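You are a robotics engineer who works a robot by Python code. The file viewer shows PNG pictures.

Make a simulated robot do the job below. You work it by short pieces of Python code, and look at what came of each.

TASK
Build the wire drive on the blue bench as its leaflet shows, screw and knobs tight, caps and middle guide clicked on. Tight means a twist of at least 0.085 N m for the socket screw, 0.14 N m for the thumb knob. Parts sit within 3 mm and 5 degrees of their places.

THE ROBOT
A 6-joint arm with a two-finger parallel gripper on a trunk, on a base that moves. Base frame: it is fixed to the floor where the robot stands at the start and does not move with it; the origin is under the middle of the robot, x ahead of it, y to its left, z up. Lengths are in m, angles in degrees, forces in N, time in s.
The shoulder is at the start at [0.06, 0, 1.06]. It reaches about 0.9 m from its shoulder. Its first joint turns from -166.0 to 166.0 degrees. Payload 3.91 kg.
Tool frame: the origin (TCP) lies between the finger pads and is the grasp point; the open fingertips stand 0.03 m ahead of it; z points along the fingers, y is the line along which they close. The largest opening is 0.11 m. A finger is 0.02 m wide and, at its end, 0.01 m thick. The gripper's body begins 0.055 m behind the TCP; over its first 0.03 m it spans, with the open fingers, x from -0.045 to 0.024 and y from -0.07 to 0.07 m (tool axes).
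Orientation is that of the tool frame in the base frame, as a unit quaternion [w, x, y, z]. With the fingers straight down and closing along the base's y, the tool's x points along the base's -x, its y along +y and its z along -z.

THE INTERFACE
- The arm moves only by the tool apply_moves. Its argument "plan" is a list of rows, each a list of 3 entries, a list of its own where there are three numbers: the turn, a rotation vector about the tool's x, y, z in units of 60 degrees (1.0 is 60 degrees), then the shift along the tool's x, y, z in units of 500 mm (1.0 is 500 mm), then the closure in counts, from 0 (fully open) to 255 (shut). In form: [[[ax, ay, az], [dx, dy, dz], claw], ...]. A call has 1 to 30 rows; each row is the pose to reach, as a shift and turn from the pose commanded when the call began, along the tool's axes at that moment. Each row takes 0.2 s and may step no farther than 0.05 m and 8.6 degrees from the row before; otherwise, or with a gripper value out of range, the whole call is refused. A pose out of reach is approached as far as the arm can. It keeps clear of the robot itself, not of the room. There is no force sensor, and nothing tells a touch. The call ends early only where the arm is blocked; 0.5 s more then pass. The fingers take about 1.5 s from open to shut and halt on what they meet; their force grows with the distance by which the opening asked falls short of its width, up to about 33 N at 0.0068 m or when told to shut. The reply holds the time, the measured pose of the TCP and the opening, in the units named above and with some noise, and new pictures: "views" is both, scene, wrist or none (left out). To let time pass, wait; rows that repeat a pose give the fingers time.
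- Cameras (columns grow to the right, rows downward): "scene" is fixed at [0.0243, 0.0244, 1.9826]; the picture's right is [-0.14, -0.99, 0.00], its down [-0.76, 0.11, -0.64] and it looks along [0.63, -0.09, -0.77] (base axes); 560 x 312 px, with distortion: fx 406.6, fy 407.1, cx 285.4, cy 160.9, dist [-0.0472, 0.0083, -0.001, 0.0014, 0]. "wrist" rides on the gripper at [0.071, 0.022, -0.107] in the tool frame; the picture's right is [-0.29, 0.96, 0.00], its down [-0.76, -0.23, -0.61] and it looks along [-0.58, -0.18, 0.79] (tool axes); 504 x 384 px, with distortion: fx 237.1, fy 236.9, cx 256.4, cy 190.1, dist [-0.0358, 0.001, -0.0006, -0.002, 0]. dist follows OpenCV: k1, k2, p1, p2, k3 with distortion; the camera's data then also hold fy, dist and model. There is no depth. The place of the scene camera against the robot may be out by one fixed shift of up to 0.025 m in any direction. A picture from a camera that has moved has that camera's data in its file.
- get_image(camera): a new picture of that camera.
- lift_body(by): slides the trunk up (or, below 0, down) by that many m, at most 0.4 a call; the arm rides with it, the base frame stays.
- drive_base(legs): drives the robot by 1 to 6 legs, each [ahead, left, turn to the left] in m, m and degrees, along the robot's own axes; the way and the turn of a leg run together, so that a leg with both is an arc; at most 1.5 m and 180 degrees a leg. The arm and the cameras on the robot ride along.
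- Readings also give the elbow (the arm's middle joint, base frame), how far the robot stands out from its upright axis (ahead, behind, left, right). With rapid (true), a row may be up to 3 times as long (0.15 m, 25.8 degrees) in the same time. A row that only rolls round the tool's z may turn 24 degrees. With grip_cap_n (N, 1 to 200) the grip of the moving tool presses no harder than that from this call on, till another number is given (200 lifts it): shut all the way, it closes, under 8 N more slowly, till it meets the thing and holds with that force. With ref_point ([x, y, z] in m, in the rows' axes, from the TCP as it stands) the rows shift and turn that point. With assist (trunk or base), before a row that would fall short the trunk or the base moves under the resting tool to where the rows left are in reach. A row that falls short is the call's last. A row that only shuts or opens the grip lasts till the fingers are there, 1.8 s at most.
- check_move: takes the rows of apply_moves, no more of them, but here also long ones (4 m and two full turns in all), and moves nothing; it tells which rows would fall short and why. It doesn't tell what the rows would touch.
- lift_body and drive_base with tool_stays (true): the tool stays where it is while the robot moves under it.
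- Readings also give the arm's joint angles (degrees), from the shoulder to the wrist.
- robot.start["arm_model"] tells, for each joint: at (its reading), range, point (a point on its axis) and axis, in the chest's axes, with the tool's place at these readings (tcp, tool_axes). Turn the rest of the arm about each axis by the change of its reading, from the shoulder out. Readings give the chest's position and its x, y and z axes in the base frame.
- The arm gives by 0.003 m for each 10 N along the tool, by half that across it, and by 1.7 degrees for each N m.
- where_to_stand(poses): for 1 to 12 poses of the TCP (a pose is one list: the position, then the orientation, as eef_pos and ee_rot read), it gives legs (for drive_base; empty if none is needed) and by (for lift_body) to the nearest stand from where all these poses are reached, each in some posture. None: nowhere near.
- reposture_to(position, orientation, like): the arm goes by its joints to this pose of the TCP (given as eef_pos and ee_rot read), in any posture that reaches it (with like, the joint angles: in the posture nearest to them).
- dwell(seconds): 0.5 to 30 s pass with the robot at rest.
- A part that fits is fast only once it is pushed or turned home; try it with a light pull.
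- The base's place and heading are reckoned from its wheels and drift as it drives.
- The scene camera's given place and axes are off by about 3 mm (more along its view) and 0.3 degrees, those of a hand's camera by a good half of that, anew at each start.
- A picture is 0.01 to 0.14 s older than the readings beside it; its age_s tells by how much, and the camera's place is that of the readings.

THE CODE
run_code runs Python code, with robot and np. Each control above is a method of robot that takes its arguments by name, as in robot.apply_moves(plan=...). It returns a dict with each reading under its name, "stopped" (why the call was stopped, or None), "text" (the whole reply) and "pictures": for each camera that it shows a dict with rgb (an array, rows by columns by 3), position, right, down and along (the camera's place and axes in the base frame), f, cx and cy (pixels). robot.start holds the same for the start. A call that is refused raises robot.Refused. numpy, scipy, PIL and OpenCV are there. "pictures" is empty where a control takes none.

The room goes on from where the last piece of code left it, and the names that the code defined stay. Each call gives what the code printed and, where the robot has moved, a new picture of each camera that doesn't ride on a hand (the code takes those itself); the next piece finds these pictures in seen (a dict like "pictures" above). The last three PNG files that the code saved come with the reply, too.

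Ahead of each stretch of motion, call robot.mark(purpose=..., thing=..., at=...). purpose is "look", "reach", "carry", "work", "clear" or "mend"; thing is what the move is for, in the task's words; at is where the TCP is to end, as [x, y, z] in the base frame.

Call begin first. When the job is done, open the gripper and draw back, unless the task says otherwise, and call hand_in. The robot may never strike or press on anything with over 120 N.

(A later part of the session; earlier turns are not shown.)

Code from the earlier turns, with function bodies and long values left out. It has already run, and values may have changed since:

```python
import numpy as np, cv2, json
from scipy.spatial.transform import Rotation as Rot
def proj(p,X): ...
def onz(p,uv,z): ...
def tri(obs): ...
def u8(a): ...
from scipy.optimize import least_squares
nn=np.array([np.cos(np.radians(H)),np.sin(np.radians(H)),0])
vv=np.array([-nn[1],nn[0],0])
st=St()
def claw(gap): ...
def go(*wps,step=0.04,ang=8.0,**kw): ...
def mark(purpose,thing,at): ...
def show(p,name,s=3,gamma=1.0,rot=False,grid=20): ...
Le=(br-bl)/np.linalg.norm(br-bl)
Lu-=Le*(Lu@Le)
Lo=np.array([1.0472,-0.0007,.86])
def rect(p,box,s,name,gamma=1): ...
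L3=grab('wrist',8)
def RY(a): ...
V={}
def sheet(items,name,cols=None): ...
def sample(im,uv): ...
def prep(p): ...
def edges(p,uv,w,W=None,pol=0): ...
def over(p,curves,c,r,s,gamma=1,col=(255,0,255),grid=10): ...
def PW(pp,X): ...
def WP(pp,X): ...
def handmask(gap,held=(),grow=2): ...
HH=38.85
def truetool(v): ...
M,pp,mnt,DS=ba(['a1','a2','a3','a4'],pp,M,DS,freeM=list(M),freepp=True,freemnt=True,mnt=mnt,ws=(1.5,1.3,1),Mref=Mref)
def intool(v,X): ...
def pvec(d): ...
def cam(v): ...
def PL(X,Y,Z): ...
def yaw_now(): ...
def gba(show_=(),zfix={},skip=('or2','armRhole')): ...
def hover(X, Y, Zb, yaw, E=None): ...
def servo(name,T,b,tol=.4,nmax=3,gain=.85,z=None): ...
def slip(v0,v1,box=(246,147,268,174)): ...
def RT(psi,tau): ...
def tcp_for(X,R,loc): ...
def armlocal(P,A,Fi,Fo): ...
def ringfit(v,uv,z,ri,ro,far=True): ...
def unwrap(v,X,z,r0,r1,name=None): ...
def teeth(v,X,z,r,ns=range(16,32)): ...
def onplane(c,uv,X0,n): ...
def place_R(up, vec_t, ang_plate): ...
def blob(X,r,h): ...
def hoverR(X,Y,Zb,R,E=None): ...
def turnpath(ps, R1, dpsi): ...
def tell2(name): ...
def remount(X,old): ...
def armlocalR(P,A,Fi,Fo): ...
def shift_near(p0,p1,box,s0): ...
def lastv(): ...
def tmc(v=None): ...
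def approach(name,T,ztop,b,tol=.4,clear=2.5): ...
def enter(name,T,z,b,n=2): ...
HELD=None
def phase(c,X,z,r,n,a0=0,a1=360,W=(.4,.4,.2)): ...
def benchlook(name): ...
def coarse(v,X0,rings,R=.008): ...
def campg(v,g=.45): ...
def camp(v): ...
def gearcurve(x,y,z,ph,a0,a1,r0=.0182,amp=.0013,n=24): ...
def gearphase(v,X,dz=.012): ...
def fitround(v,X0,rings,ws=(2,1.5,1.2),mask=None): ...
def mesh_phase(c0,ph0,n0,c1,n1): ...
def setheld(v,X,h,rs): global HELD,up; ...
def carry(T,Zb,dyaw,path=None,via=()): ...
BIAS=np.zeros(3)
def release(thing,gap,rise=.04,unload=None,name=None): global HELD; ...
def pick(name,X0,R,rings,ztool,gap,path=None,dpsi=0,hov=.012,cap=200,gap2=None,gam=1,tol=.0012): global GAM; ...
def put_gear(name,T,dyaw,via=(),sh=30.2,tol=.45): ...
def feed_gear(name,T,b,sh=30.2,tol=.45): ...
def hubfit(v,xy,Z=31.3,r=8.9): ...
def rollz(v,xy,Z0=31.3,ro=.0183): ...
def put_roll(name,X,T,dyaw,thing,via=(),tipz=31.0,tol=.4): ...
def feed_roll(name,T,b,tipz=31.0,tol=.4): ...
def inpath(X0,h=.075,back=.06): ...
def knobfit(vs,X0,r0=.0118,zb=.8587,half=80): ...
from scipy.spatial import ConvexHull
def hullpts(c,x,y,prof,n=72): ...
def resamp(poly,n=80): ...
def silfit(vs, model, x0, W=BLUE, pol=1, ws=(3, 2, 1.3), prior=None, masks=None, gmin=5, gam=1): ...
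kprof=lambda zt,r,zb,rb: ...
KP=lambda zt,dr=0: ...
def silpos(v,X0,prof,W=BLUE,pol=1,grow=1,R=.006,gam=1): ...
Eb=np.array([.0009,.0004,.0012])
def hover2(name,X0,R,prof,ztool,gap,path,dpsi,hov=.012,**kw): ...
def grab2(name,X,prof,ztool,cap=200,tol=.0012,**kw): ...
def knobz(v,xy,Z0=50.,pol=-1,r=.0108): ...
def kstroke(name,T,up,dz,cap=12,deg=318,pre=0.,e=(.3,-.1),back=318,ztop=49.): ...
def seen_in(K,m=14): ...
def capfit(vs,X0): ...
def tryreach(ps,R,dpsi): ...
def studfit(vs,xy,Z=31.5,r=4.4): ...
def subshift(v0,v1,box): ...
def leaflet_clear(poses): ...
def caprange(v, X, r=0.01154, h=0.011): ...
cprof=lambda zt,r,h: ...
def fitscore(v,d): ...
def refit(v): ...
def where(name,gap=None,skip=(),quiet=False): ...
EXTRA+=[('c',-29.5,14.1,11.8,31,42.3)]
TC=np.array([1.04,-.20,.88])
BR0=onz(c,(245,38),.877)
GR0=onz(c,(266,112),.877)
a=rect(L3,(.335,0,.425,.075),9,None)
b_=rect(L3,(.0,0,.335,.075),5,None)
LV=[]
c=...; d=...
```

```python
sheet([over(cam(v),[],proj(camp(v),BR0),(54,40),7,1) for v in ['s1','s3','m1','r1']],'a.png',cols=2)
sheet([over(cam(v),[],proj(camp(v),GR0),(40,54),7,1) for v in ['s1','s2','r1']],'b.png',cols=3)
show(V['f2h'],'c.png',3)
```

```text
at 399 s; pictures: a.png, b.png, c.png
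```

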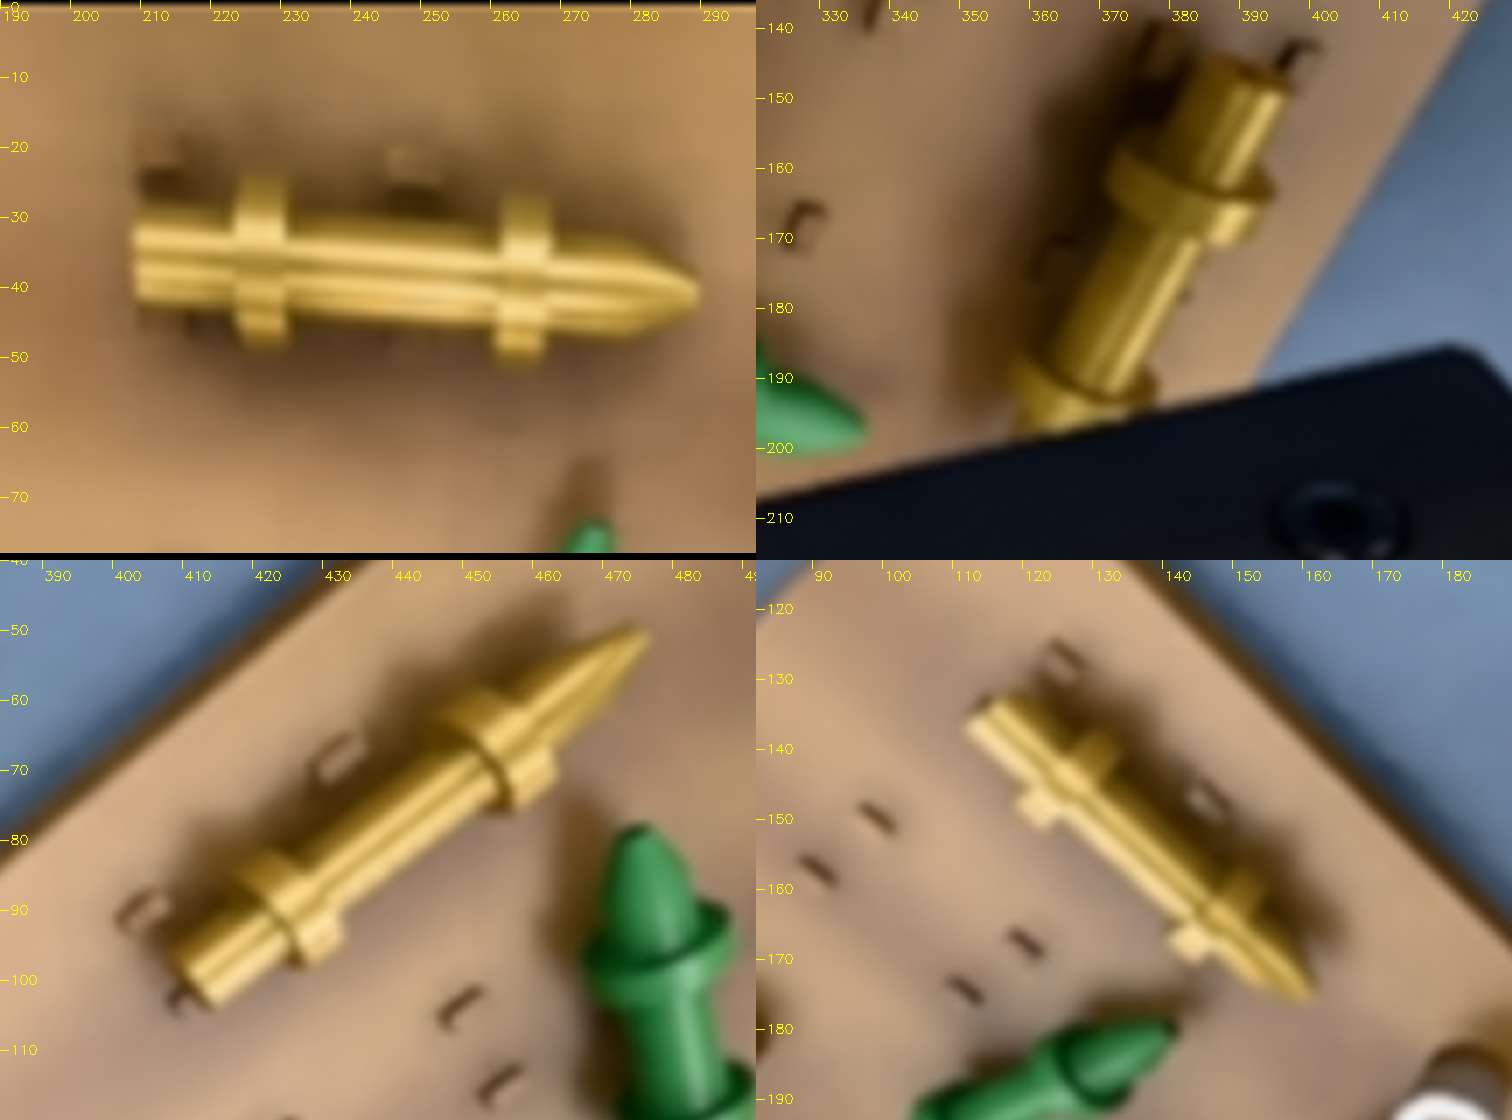

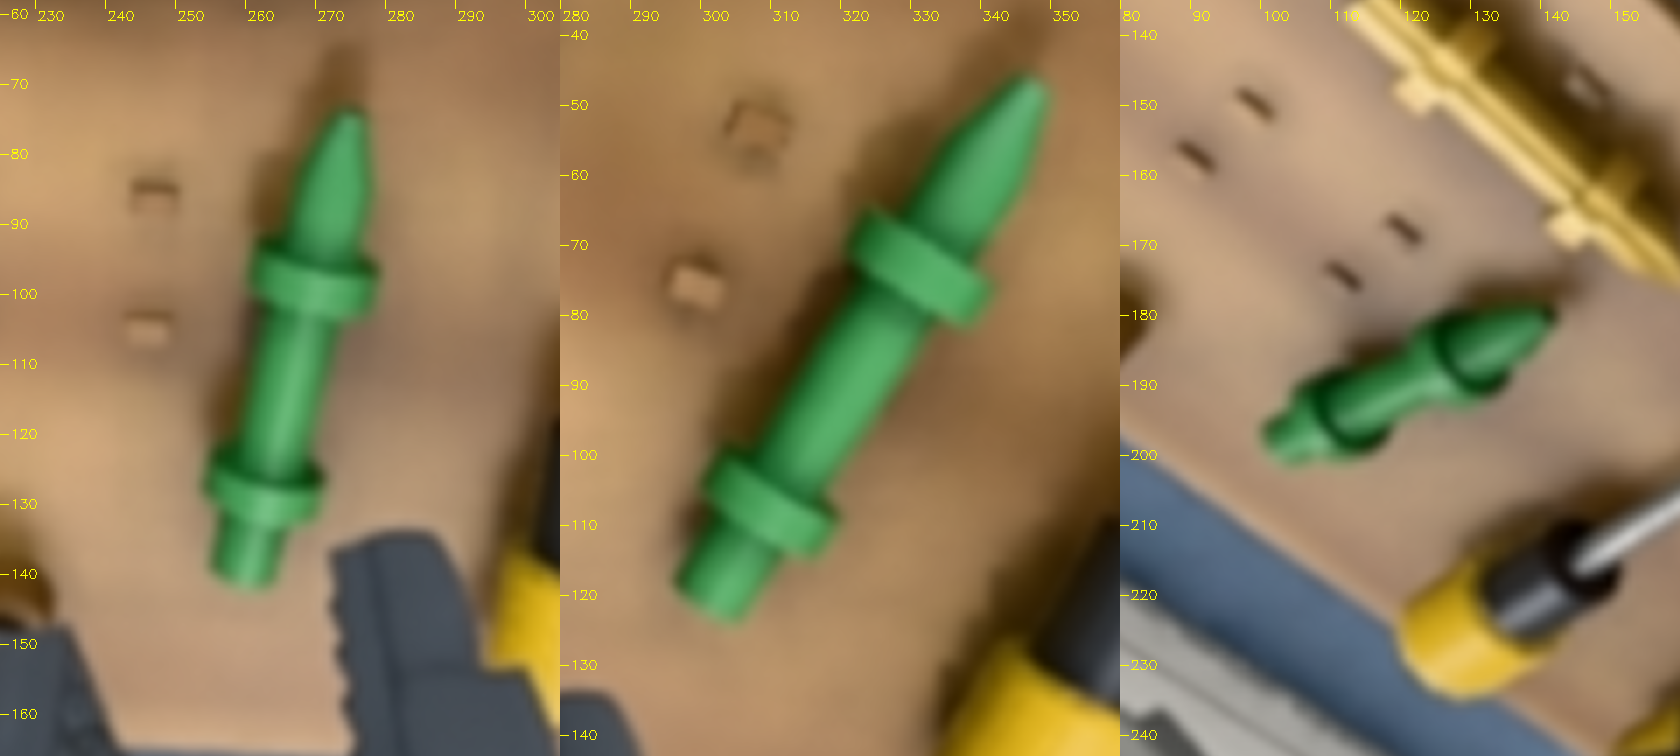

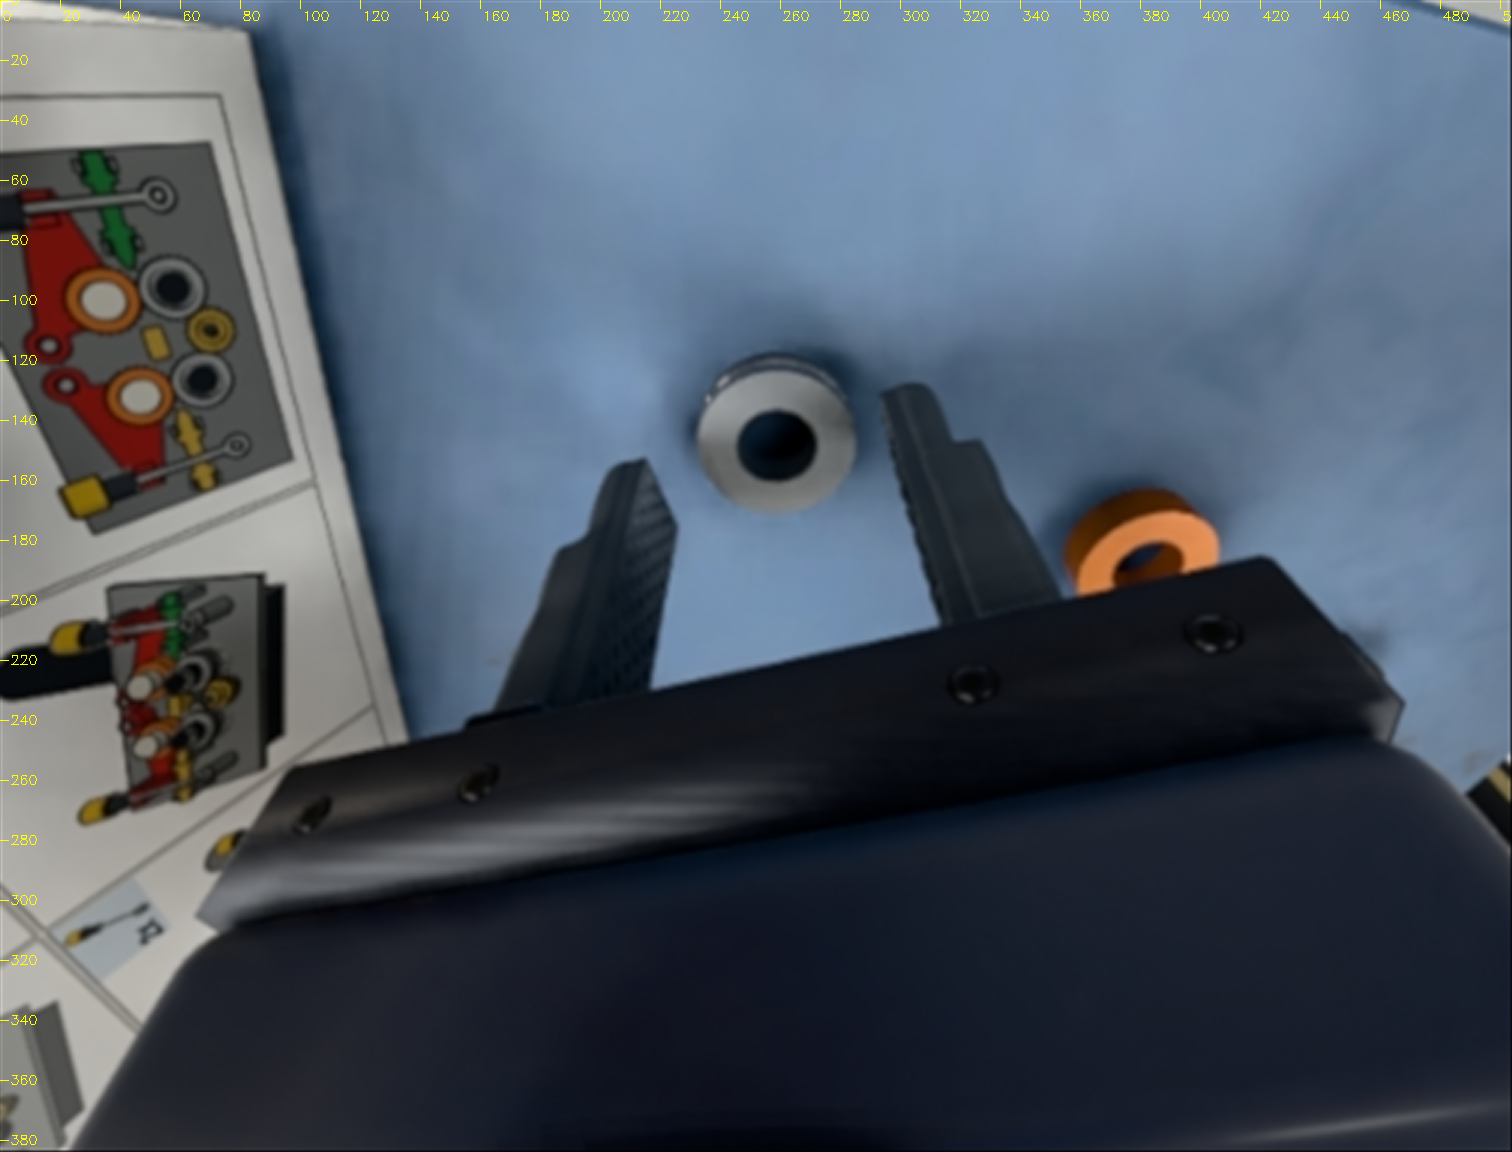

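```python
def axframe(th,ph=0):
    a=np.array([np.cos(th)*np.cos(ph),np.sin(th)*np.cos(ph),np.sin(ph)]);u=np.array([-np.sin(th),np.cos(th),0]);return a,u,np.cross(a,u)
_an=np.radians(np.arange(0,360,10));_cs,_sn=np.cos(_an)[:,None],np.sin(_an)[:,None]
def revolve(O,a,u,w,prof): return np.concatenate([O+a*s*1e-3+(u*_cs+w*_sn)*r*1e-3 for s,r in prof])
def gpieces(O,th,ph,S):
    rb,rc,ia,ob,L0,L1,L2,rt=S;a,u,w=axframe(th,ph)
    return [revolve(O,a,u,w,p_) for p_ in ([(-L0,rb),(L1,rb),(L2,rt)],[(-ob,rc),(-ia,rc)],[(ia,rc),(ob,rc)])]
def hulls(c,pcs):
    o=[]
    for P in pcs:
        uv=proj(c,P);h=ConvexHull(uv);o.append((uv[h.vertices],h.equations))
    return o
sdist=lambda e,eq:(e@eq[:,:2].T+eq[:,2]).max(1)
def outline(c,pcs,sp=1.5):
    H=hulls(c,pcs);o=[]
    for k,(poly,eq) in enumerate(H):
        L=np.linalg.norm(np.diff(np.r_[poly,poly[:1]],axis=0),axis=1).sum();uv=resamp(poly,max(12,int(L/sp)));ok=np.ones(len(uv),bool)
        for j,(p2,e2) in enumerate(H):
            if j!=k: ok&=sdist(uv,e2)>.8
        o.append((uv,ok))
    return o
def inmask(mk,uv): return mk[np.clip(np.round(uv[:,1]).astype(int),0,383),np.clip(np.round(uv[:,0]).astype(int),0,503)]!=0
def unifit(vs,model,x0,W,pol=-1,ws=(3,2,1.3),prior=None,gmin=5,xs=None,gsat=25):
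    cs=[camp(v) for v in vs];mks=[handmask(V[v]['read']['finger_gap'],grow=1) for v in vs];x=np.array(x0,float)
    for w in ws:
        E=[]
        for i,c in enumerate(cs):
            es=[];wts=[];ks=[];pcs=model(x,i)
            for k,(uv,ok) in enumerate(outline(c,pcs)):
                Wk=W[k] if isinstance(W,list) else (W,pol)
                if Wk is None: continue
                e,n,g=edges(c,uv,w,Wk[0],Wk[1]);wt=np.where((g>gmin)&ok&~inmask(mks[i],uv),np.minimum(g/gsat,1),0);es.append(e[wt>0]);wts.append(wt[wt>0]);ks.append(k)
            E.append((es,wts,ks))
        def f(x):
            r=[]
            for i,(c,(es,wts,ks)) in enumerate(zip(cs,E)):
                H=hulls(c,model(x,i));r+=[sdist(e,H[k][1])*wt for e,wt,k in zip(es,wts,ks) if len(e)]
            if prior: r.append(np.atleast_1d(prior(x)))
            return np.concatenate(r)
        s=least_squares(f,x,loss='soft_l1',f_scale=.3,x_scale='jac' if xs is None else xs,max_nfev=25);x=s.x
    r=f(x);unifit.rms=float(np.sqrt(np.mean(r**2)));unifit.n=len(r)
    def ims(R=(54,54),s=6,g=1):
        o=[]
        for i,c in enumerate(cs):
            uv=np.concatenate([u[ok] for u,ok in outline(c,model(x,i),2.5)]);ce=(uv.min(0)+uv.max(0))/2;im=over(c,[],ce,R,s,g,grid=10);o0=np.array([int(ce[0]-R[0]),int(ce[1]-R[1])])
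            for q in (uv-o0)*s: cv2.circle(im,(int(round(q[0]*16)),int(round(q[1]*16))),18,(255,0,255),-1,cv2.LINE_AA,4)
            o.append(im)
        return o
    return x,ims
GW=(-1,2,-1)
def ginit(v,c1,c2,z):
    c=camp(v);A,B=onz(c,c1,z),onz(c,c2,z);return (A+B)/2,np.arctan2(*(B-A)[[1,0]]),np.linalg.norm(B-A)
S0=np.array([5,9,12.5,17.5,27,25,35,2.])
O,th,L=ginit('s1',(262.5,127.5),(269.7,98),.877);print(O,np.degrees(th),L)
gm=lambda x,i:gpieces(x[:3],x[3],0,x[4:])
xg,f=unifit(['s1','s2','r1'],gm,np.r_[O,th,S0],GW,ws=(4,3,2,1.3),gsat=60);print(np.round(xg,4),np.degrees(xg[3])-HH,unifit.rms);i1=f((44,44))
O,th,L=ginit('s1',(227.3,36.5),(265,39),.877);print(O,np.degrees(th),L)
xbr,f=unifit(['s1','s3','m1','r1'],gm,np.r_[O,th,xg[4:]],GW,ws=(3,2,1.3));print(np.round(xbr,4),np.degrees(xbr[3])-HH,unifit.rms);i2=f((44,44))
sheet(i1+i2[:1]+i2[2:],'a.png',cols=3)
```

```text
[ 1.0634 -0.2077  0.877 ] -150.2390979256029 0.02824564891476995
[ 1.0634 -0.2078  0.8769 -2.6137  4.7283  7.8131 11.9192 16.4237 27.3208 25.7322 33.7516  1.9958] -188.60345094916693 0.15619365743663333
[ 1.0302 -0.2602  0.877 ] 128.8015073180322 0.029303395292570325
[ 1.0302 -0.2599  0.8765  2.2429  4.8653  8.105  11.7618 16.6589 27.7625 25.2441 33.4758  1.7516] 89.6598278723458 0.15573970821413707
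at 399 s; pictures: a.png
```

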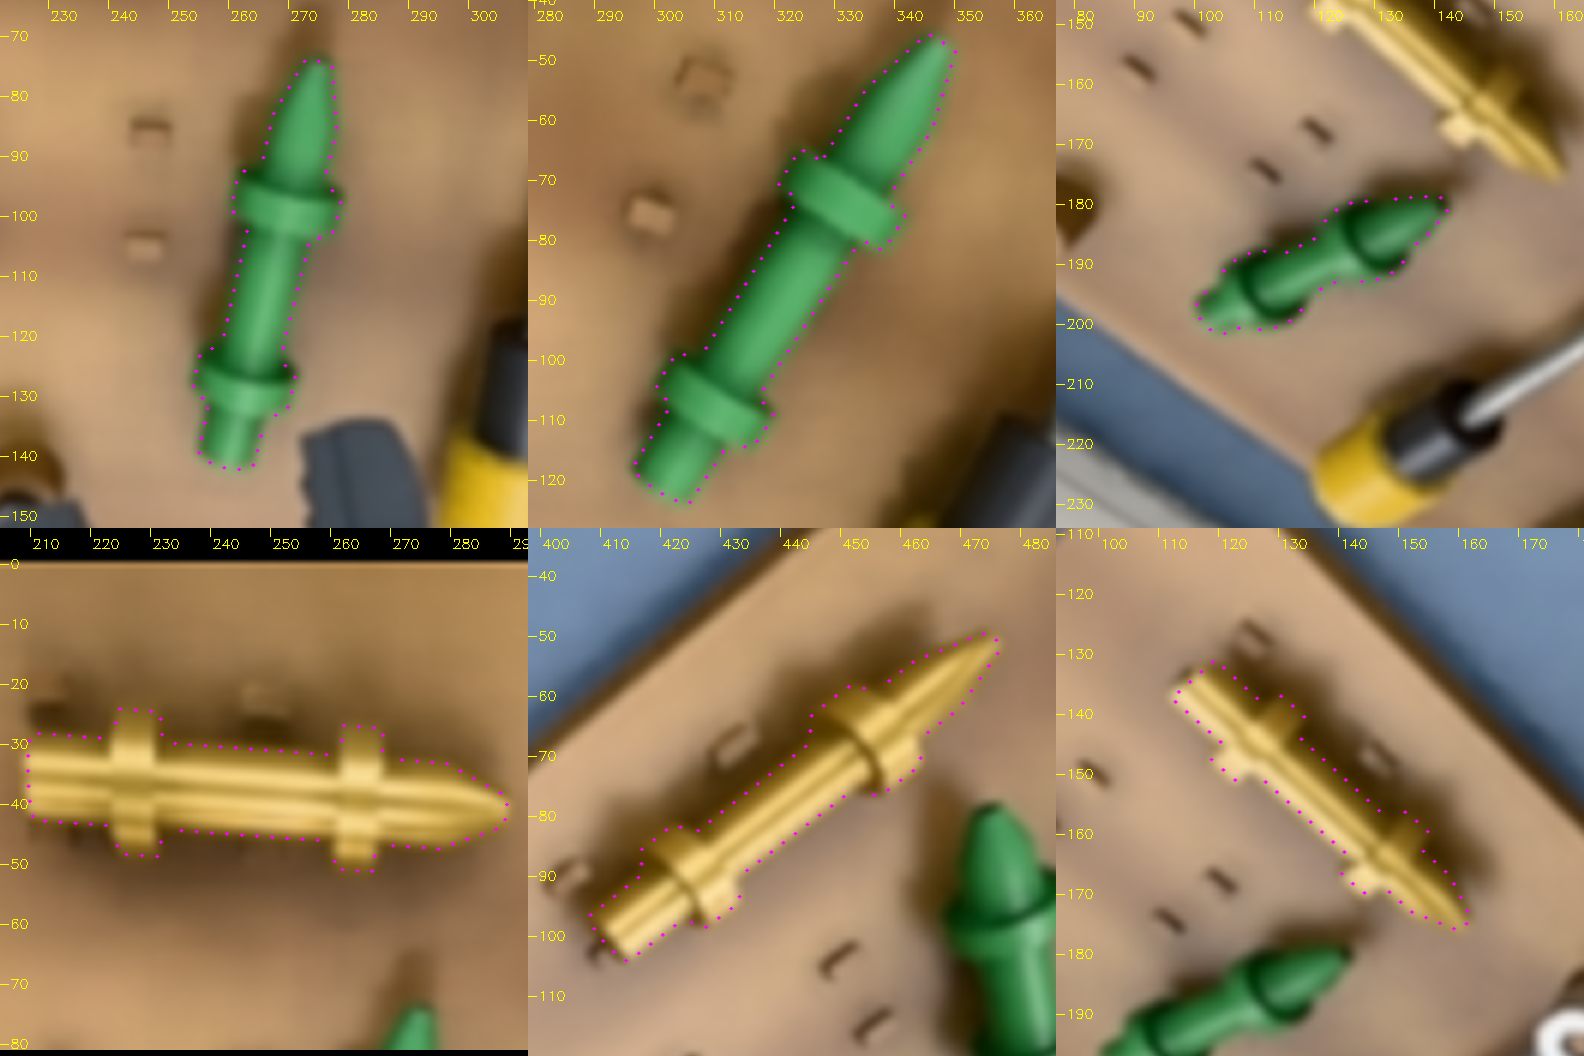

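```python
print(tri([(camp('s1'),(246.2,105.2)),(camp('s2'),(299.5,75.8)),(camp('r1'),(111,176.2))]))
print(tri([(camp('s1'),(247,86.5)),(camp('s2'),(308,52.7)),(camp('r1'),(119.3,169.3)),(camp('m1'),(451.3,105.3))]))
a,u,w=axframe(xbr[3])
for px in [(212.5,20.5),(249,22)]:
    P=onz(camp('s1'),px,.8715)-xbr[:3];print('peg by brass: along',round(P@a*1e3,1),'across',round(P@u*1e3,1))
def topview(v,Z,box,s=10):
    x0,y0,x1,y1=box;xx,yy=np.meshgrid(np.arange(x0,x1,1/s),np.arange(y1,y0,-1/s));P=PW(pp,np.c_[xx.ravel(),yy.ravel(),np.full(xx.size,Z)])
    uv=proj(camp(v),P).reshape(*xx.shape,2).astype(np.float32);im=u8(cv2.remap(V[v]['rgb'].astype(np.float32),uv[...,0],uv[...,1],cv2.INTER_CUBIC))
    for X_ in range(int(np.ceil(x0/10))*10,int(x1),10): cv2.line(im,(int((X_-x0)*s),0),(int((X_-x0)*s),10),(255,255,0));cv2.putText(im,str(X_),(int((X_-x0)*s)+2,22),0,.4,(255,255,0))
    for Y_ in range(int(np.ceil(y0/10))*10,int(y1),10): cv2.line(im,(0,int((y1-Y_)*s)),(10,int((y1-Y_)*s)),(255,255,0));cv2.putText(im,str(Y_),(12,int((y1-Y_)*s)+4),0,.4,(255,255,0))
    return im
sheet([topview('c1r',42.4,(-100,10,-64,46),12),topview('k2r',42.4,(-100,10,-64,46),12),topview('k1a',42.4,(-100,10,-64,46),12),topview('k2a',42.4,(64,10,100,46),12),topview('c1r',42.4,(64,10,100,46),12),topview('o2r',42.4,(64,10,100,46),12)],'a.png',cols=3)
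```

```text
(array([ 1.0717, -0.2248,  0.8717]), [array([0.1, 0.5]), array([ 0.5, -0.3]), array([-0.2, -0.3])])
(array([ 1.059 , -0.2353,  0.8716]), [array([-0.5,  0.5]), array([0.7, 0.1]), array([-0.2, -0.4]), array([ 0.3, -0.4])])
peg by brass: along -26.6 across 9.7
peg by brass: along 1.5 across 10.4
at 399 s; pictures: a.png
```

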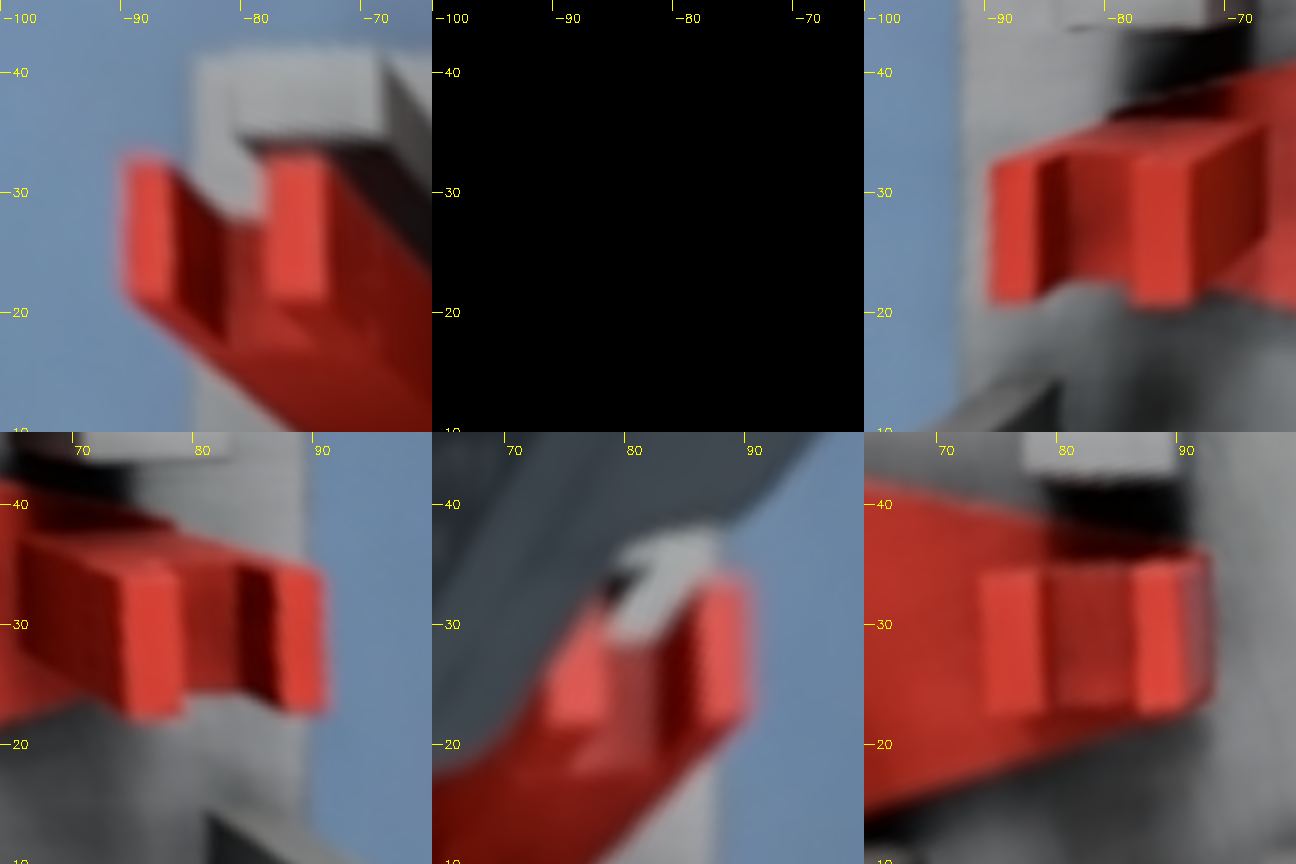

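```python
SG=(xg[4:]+xbr[4:])/2;ZG=.8767;print(SG)
def guidefit(v,O,th,z=None,search=.004,gsat=25):
    z=O[2] if z is None else z;c=camp(v);prep(c);mk=handmask(V[v]['read']['finger_gap'],grow=1);best=None
    if search:
        ol=outline(c,gpieces(np.r_[O[:2],z],th,0,SG));uv=np.concatenate([u[ok] for u,ok in ol]);ns=[]
        for u,ok in ol:
            t=np.roll(u,-1,0)-np.roll(u,1,0);t/=np.linalg.norm(t,axis=1)[:,None];ns.append(np.c_[t[:,1],-t[:,0]][ok])
        n=np.concatenate(ns);u0=proj(c,np.r_[O[:2],z])
        for dx in np.arange(-search,search+1e-6,.0007):
            for dy in np.arange(-search,search+1e-6,.0007):
                q=uv+proj(c,np.r_[O[0]+dx,O[1]+dy,z])-u0;d=(sample(c['pre'],q-n*1.2)-sample(c['pre'],q+n*1.2))@np.array(GW,float);s=np.clip(d,-20,50)[~inmask(mk,q)].mean()
                if best is None or s>best[0]: best=(s,dx,dy)
        O=np.r_[O[0]+best[1],O[1]+best[2],z]
    x,f=unifit([v],lambda x,i:gpieces(np.r_[x[:2],z],x[2],0,SG),[O[0],O[1],th],GW,ws=(2,1.5,1.3),gsat=gsat)
    return np.r_[x[:2],z],x[2],f((60,60),6)[0]
def hover3(name,O,psi,ztool,gap,path,hov=.016):
    R=RY(psi);tg=tcp_for(O,R,[0,.0002,ztool])-Eb;h=tg+[0,0,hov]
    w=turnpath(path+[h],R,psi-yaw_now());w[0]['c']=claw(gap)
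    go(*w,step=.045);benchlook(name+'h')
O=np.r_[xbr[:2],ZG];psi=np.degrees(xbr[3])-HH-180;print(psi,yaw_now())
mark('reach','brass guide',O+[0,0,.027])
hover3('b1',O,psi,.027,.021,inpath(O,h=.075))
O1,th1,im=guidefit('b1h',O,xbr[3]);print(O1,np.round((O1-O)*1e3,1),np.degrees(th1-xbr[3]),unifit.rms,'err',np.round((truetool('b1h')[0]-st.p)*1e3,1),np.round(intool('b1h',O1)*1e3,1))
sheet([im],'a.png');show(V['b1h'],'b.png',3)
```

```text
[ 4.7968  7.959  11.8405 16.5413 27.5417 25.4881 33.6137  1.8737]
-90.3401721276542 -0.041896402765736696
  t 402.7 gap 0.0206 q7 58.2 eef-cmd [-0.9  0.4  0.2] 
[ 1.0303 -0.2589  0.8767] [0.1 1.  0. ] 0.05163979160101762 0.20115243192124774 err [0.3 2.3 1.1] [-1.1  0.4 42.9]
at 403 s; pictures: scene, a.png, b.png
```

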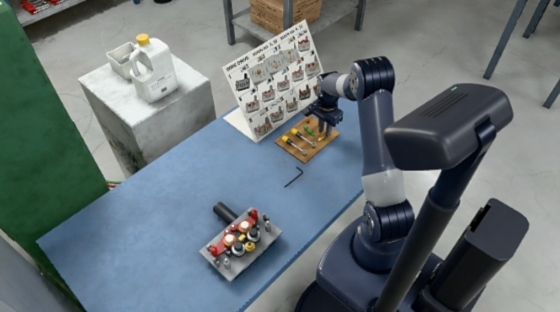

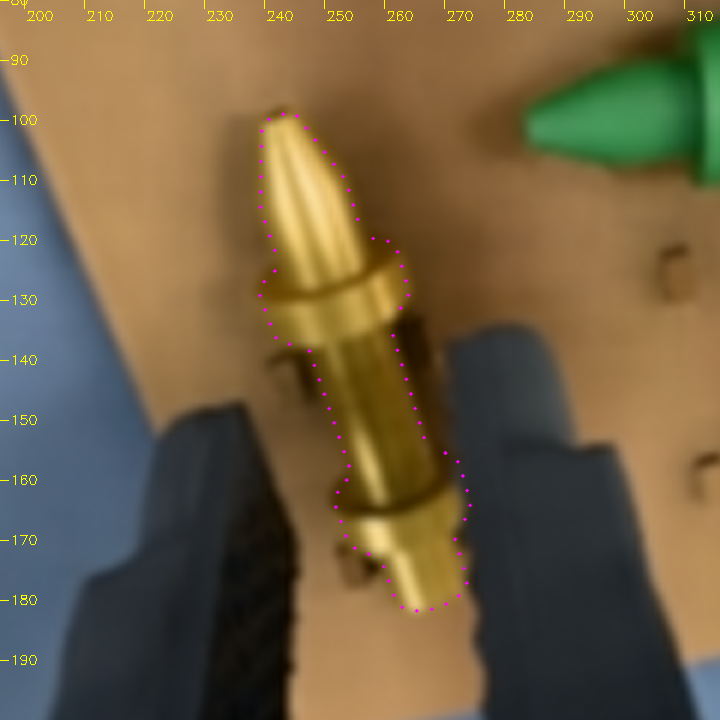

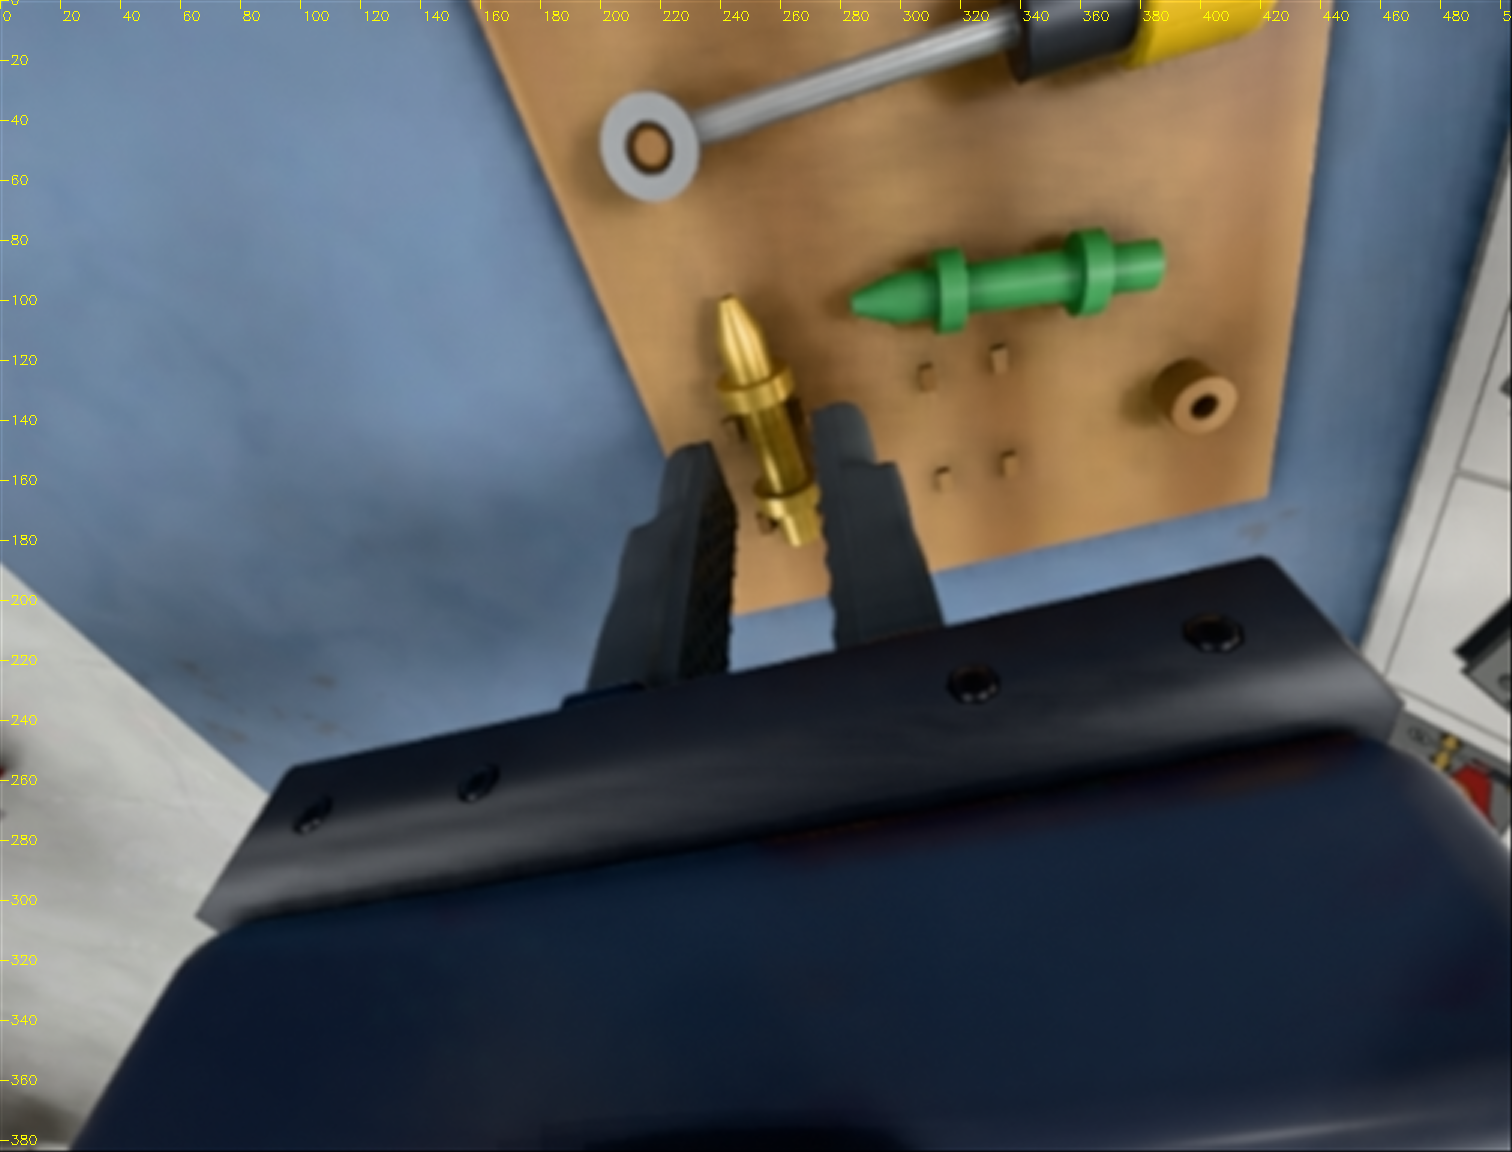

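```python
def down3(name,O,th,ztool=.027):
    t=truetool(name+'h')[0];e=.6*(t-st.p)+.4*Eb;tg=tcp_for(O,st.R,[0,.0002,ztool])-e
    go(dict(p=tg+[0,0,.007]),dict(p=tg),quiet=True);benchlook(name+'d')
    O2,th2,im=guidefit(name+'d',O,th,search=.003);loc=intool(name+'d',O2);print('down: in tool',np.round(loc*1e3,2),'rms',round(unifit.rms,2),'dth',round(np.degrees(th2-th),2))
    t,Rt=truetool(name+'d');g=st.last['finger_gap']/2
    F=[t+Rt.apply([[x,s*g+.0002,.03] for x in np.linspace(-.01,.01,9)]) for s in(1,-1)]
    sheet([im,over(camp(name+'d'),F,(256,150),45,8)],'a.png');return O2,th2,loc
O2,th2,loc=down3('b1',O1,th1)
```

```text
down: in tool [-0.6   0.3  27.49] rms 0.3 dth 0.26
at 403 s; pictures: scene, a.png
```

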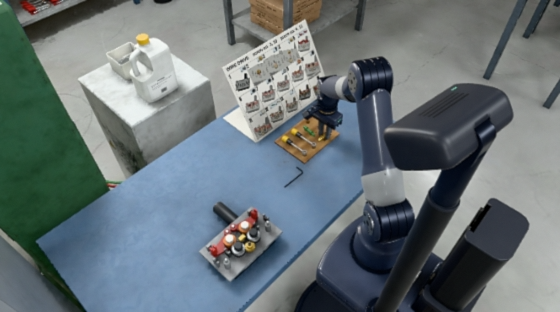

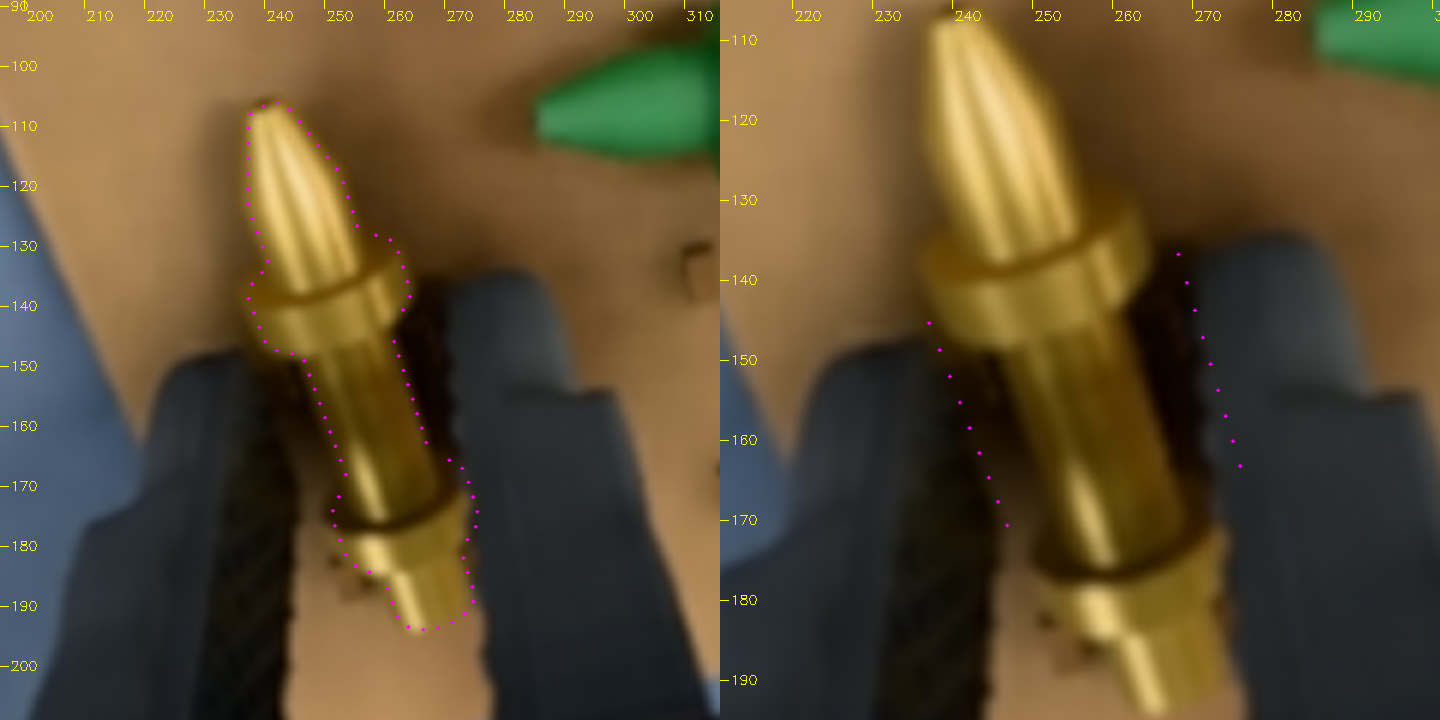

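```python
def grip3(name,O,th,loc,cap=20):
    global HELD
    ws_=[dict(p=st.p+st.R.apply([loc[0],loc[1]-.0002,0])*.8)] if abs(loc[1]-.0002)>.0012 or abs(loc[0])>.0009 else []
    go(*ws_,dict(c=255),grip_cap_n=cap);benchlook(name+'g');t,Rt=truetool(name+'g')
    O3,th3,im=guidefit(name+'g',np.r_[(t+Rt.apply([loc[0]*(.2 if ws_ else 1),.0002,loc[2]]))[:2],O[2]],th,search=.0015);l=intool(name+'g',O3);ax=Rt.inv().apply(axframe(th3)[0])
    print('grip: in tool',np.round(l*1e3,2),'axis',np.round(ax,4),'rms',round(unifit.rms,2));sheet([im],'a.png')
    HELD=dict(top=l,h=0,mask=[Rt.inv().apply(P-t) for P in gpieces(O3,th3,0,SG+[.5,.5,-.3,.3,.5,0,.5,.5])],pts={},Rg=Rt,ax=ax)
grip3('b1',O2,th2,loc)
```

```text
t 404.4 gap 0.0088 q7 58.7 eef-cmd [-1.4  0.6  0.9] 
grip: in tool [-0.6   0.48 27.72] axis [ 1.      0.0011 -0.008 ] rms 0.19
at 404 s; pictures: scene, a.png
```

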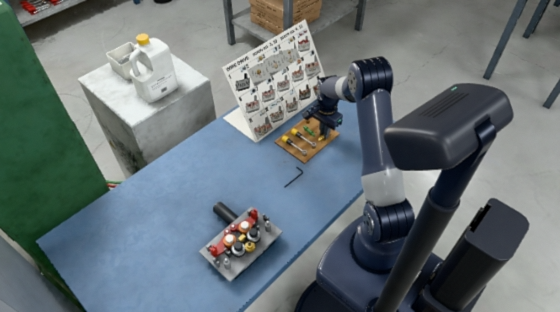

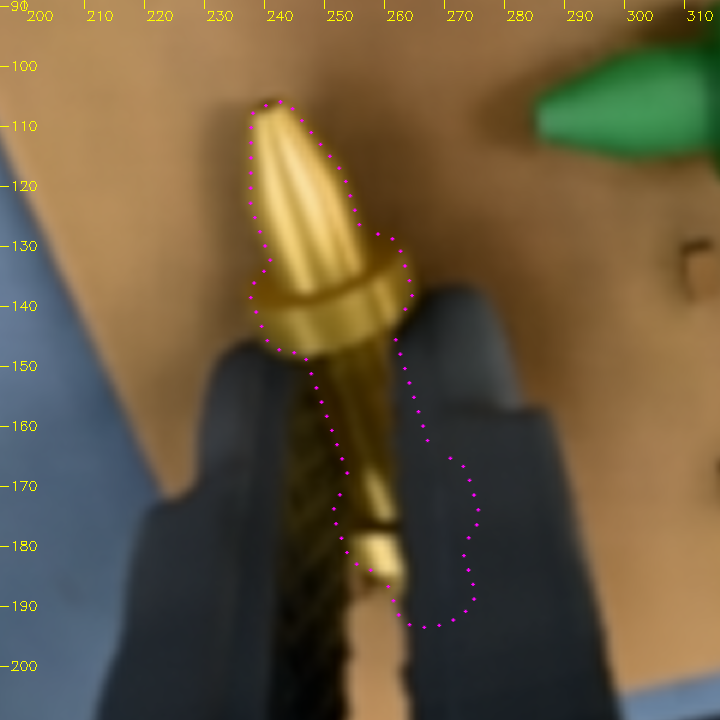

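```python
EXw=pvec([1000,0,0]);EYw=pvec([0,1000,0])
def aim(ax_tool,Rg,want,turn,lean=0):
    a=Rg.apply(ax_tool);d=np.degrees(np.arctan2(want[1],want[0])-np.arctan2(a[1],a[0]));d=turn+(d-turn+180)%360-180
    return Rot.from_rotvec(-EXw*np.radians(lean))*Rot.from_euler('z',d,degrees=True)*Rg*Rot.from_rotvec(BIAS),d
def carry3(T,Z,R1,dyaw,via):
    tg=hoverR(T[0],T[1],Z,R1);d=st.p-tg;d[2]=0;d/=np.linalg.norm(d)
    w=turnpath([st.p+[0,0,.03]]+list(via)+[tg+d*.16+[0,0,.035],tg+d*.035+[0,0,.016],tg],R1,dyaw)
    go(*w,step=.045,quiet=True)
def axnow(v=None):
    t,Rt=truetool(v or lastv());a=Rt.apply(HELD['ax']);print('   axis: heading %.2f pitch %.2f'%(np.degrees(np.arctan2(a@EYw,a@EXw)),np.degrees(np.arcsin(a[2]))))
R1,dy=aim(HELD['ax'],HELD['Rg'],EXw,180,lean=4);print(dy,BIAS)
T=np.array([-78.4,-4.96])
mark('carry','brass guide',PL(T[0],T[1],53))
carry3(T,56,R1,dy,[st.p+[0,0,.075]+.06*vv-.01*nn]);b=where('b1a');axnow()
print('in-hand shift',subshift('b1g','b1a',(238,104,262,146)))
show(V['b1a'],'a.png',3)
```

```text
180.58827233649595 [0. 0. 0.]
[115] b1a tool [-76.45  -2.92  83.58] true-cmd [2.34 0.24 1.17] tilt [-0.14 -4.15] yawerr -0.14 d [-0.2 -0.7 -0.1] HELD [-77.11  -5.41  55.98]
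   axis: heading -0.14 pitch 0.33
in-hand shift [-0.9  1. ]
at 411 s; pictures: scene, a.png
```

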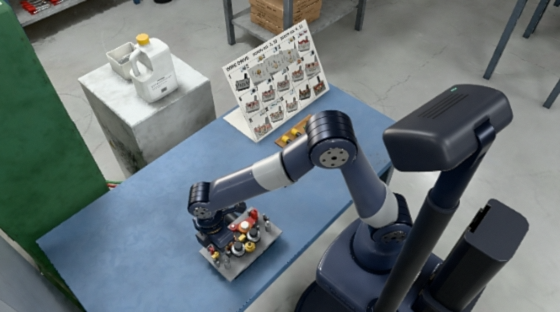

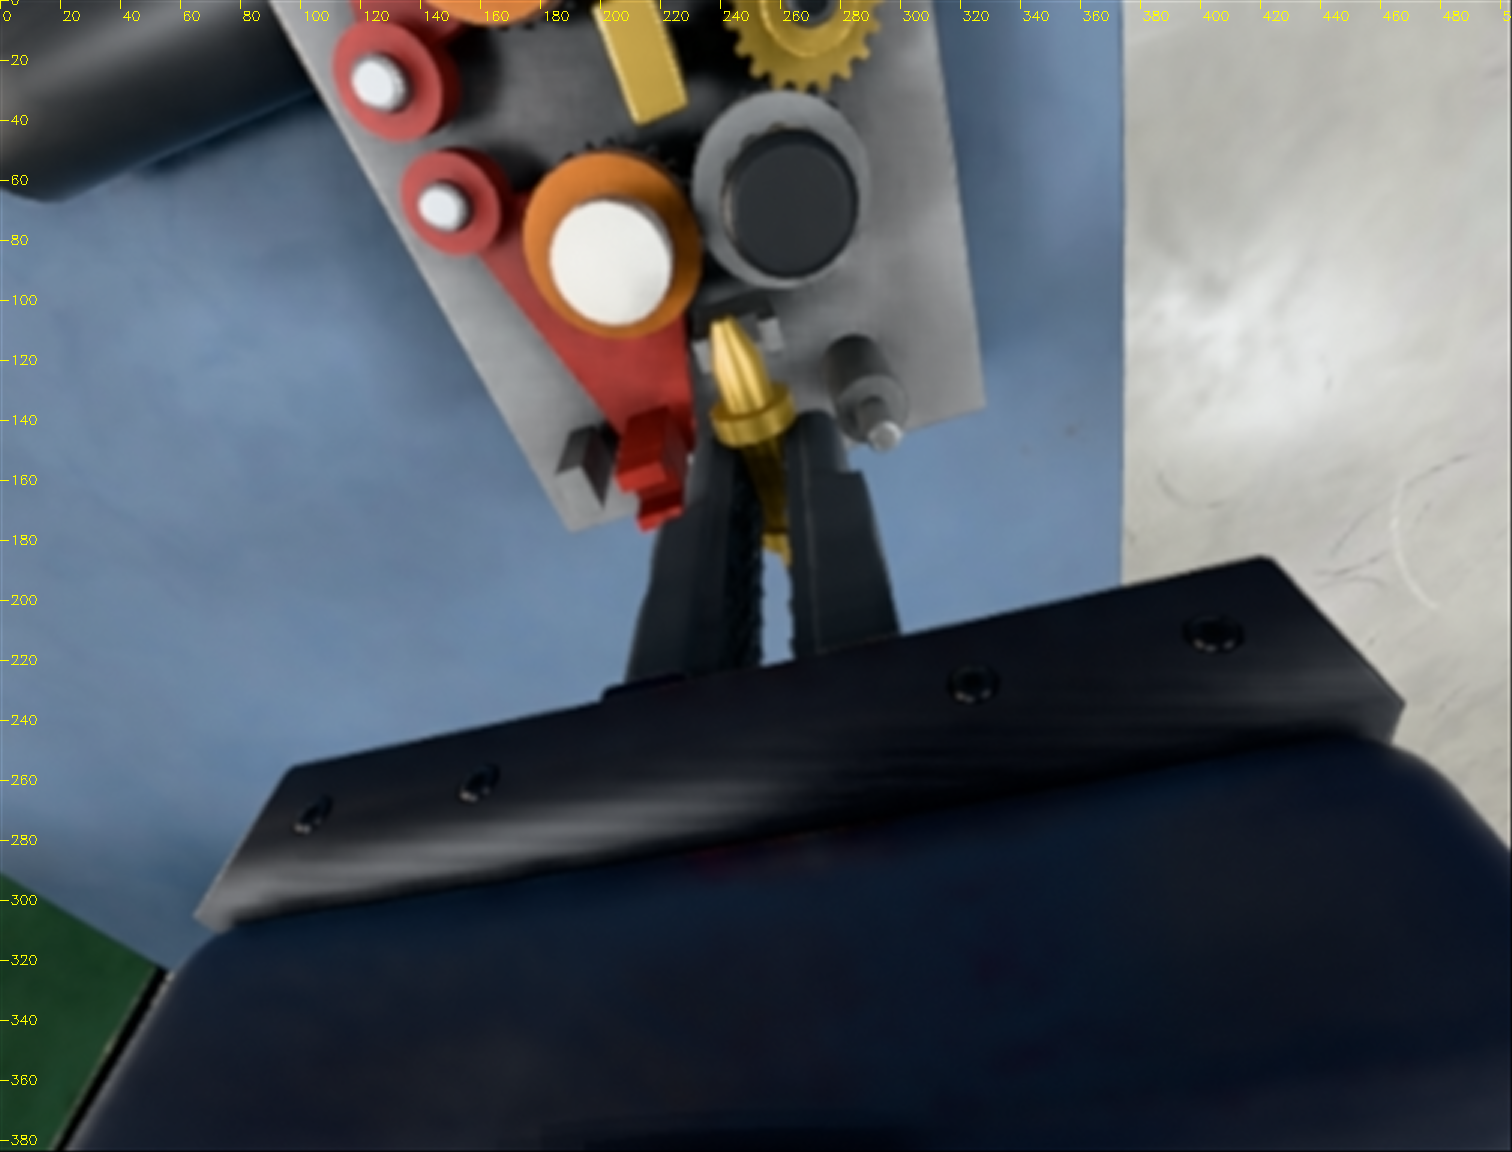

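```python
def heldguide(v):
    t,Rt=truetool(v);O=t+Rt.apply(HELD['top']);a=Rt.apply(HELD['ax']);th=np.arctan2(a[1],a[0]);ph=np.arcsin(a[2])
    x,f=unifit([v],lambda x,i:gpieces(np.r_[x[:2],O[2]],x[2],ph,SG),[O[0],O[1],th],GW,ws=(2,1.5,1.3))
    print('   held refit: moved',np.round(WP(pp,np.r_[x[:2],O[2]])-WP(pp,O),2),'dth %.2f'%np.degrees(x[2]-th),'at',np.round(WP(pp,np.r_[x[:2],O[2]]),2));return f((60,60),6)[0]
im=heldguide('b1a')
b=approach('b1b',T,37.5,b,tol=.4);axnow()
sheet([im,heldguide(lastv())],'a.png')
```

```text
held refit: moved [0.23 0.01 0.  ] dth 0.53 at [-76.88  -5.41  55.98]
[108] b1b tool [-77.94  -2.6   68.13] true-cmd [1.67 0.26 1.7 ] tilt [-0.12 -4.21] yawerr -0.09 d [ 0.  -0.2  0.2] HELD [-78.6   -5.12  40.52]
   axis: heading -0.09 pitch 0.34
   held refit: moved [ 0.36 -0.09  0.  ] dth 0.77 at [-78.24  -5.2   40.52]
at 412 s; pictures: scene, a.png
```

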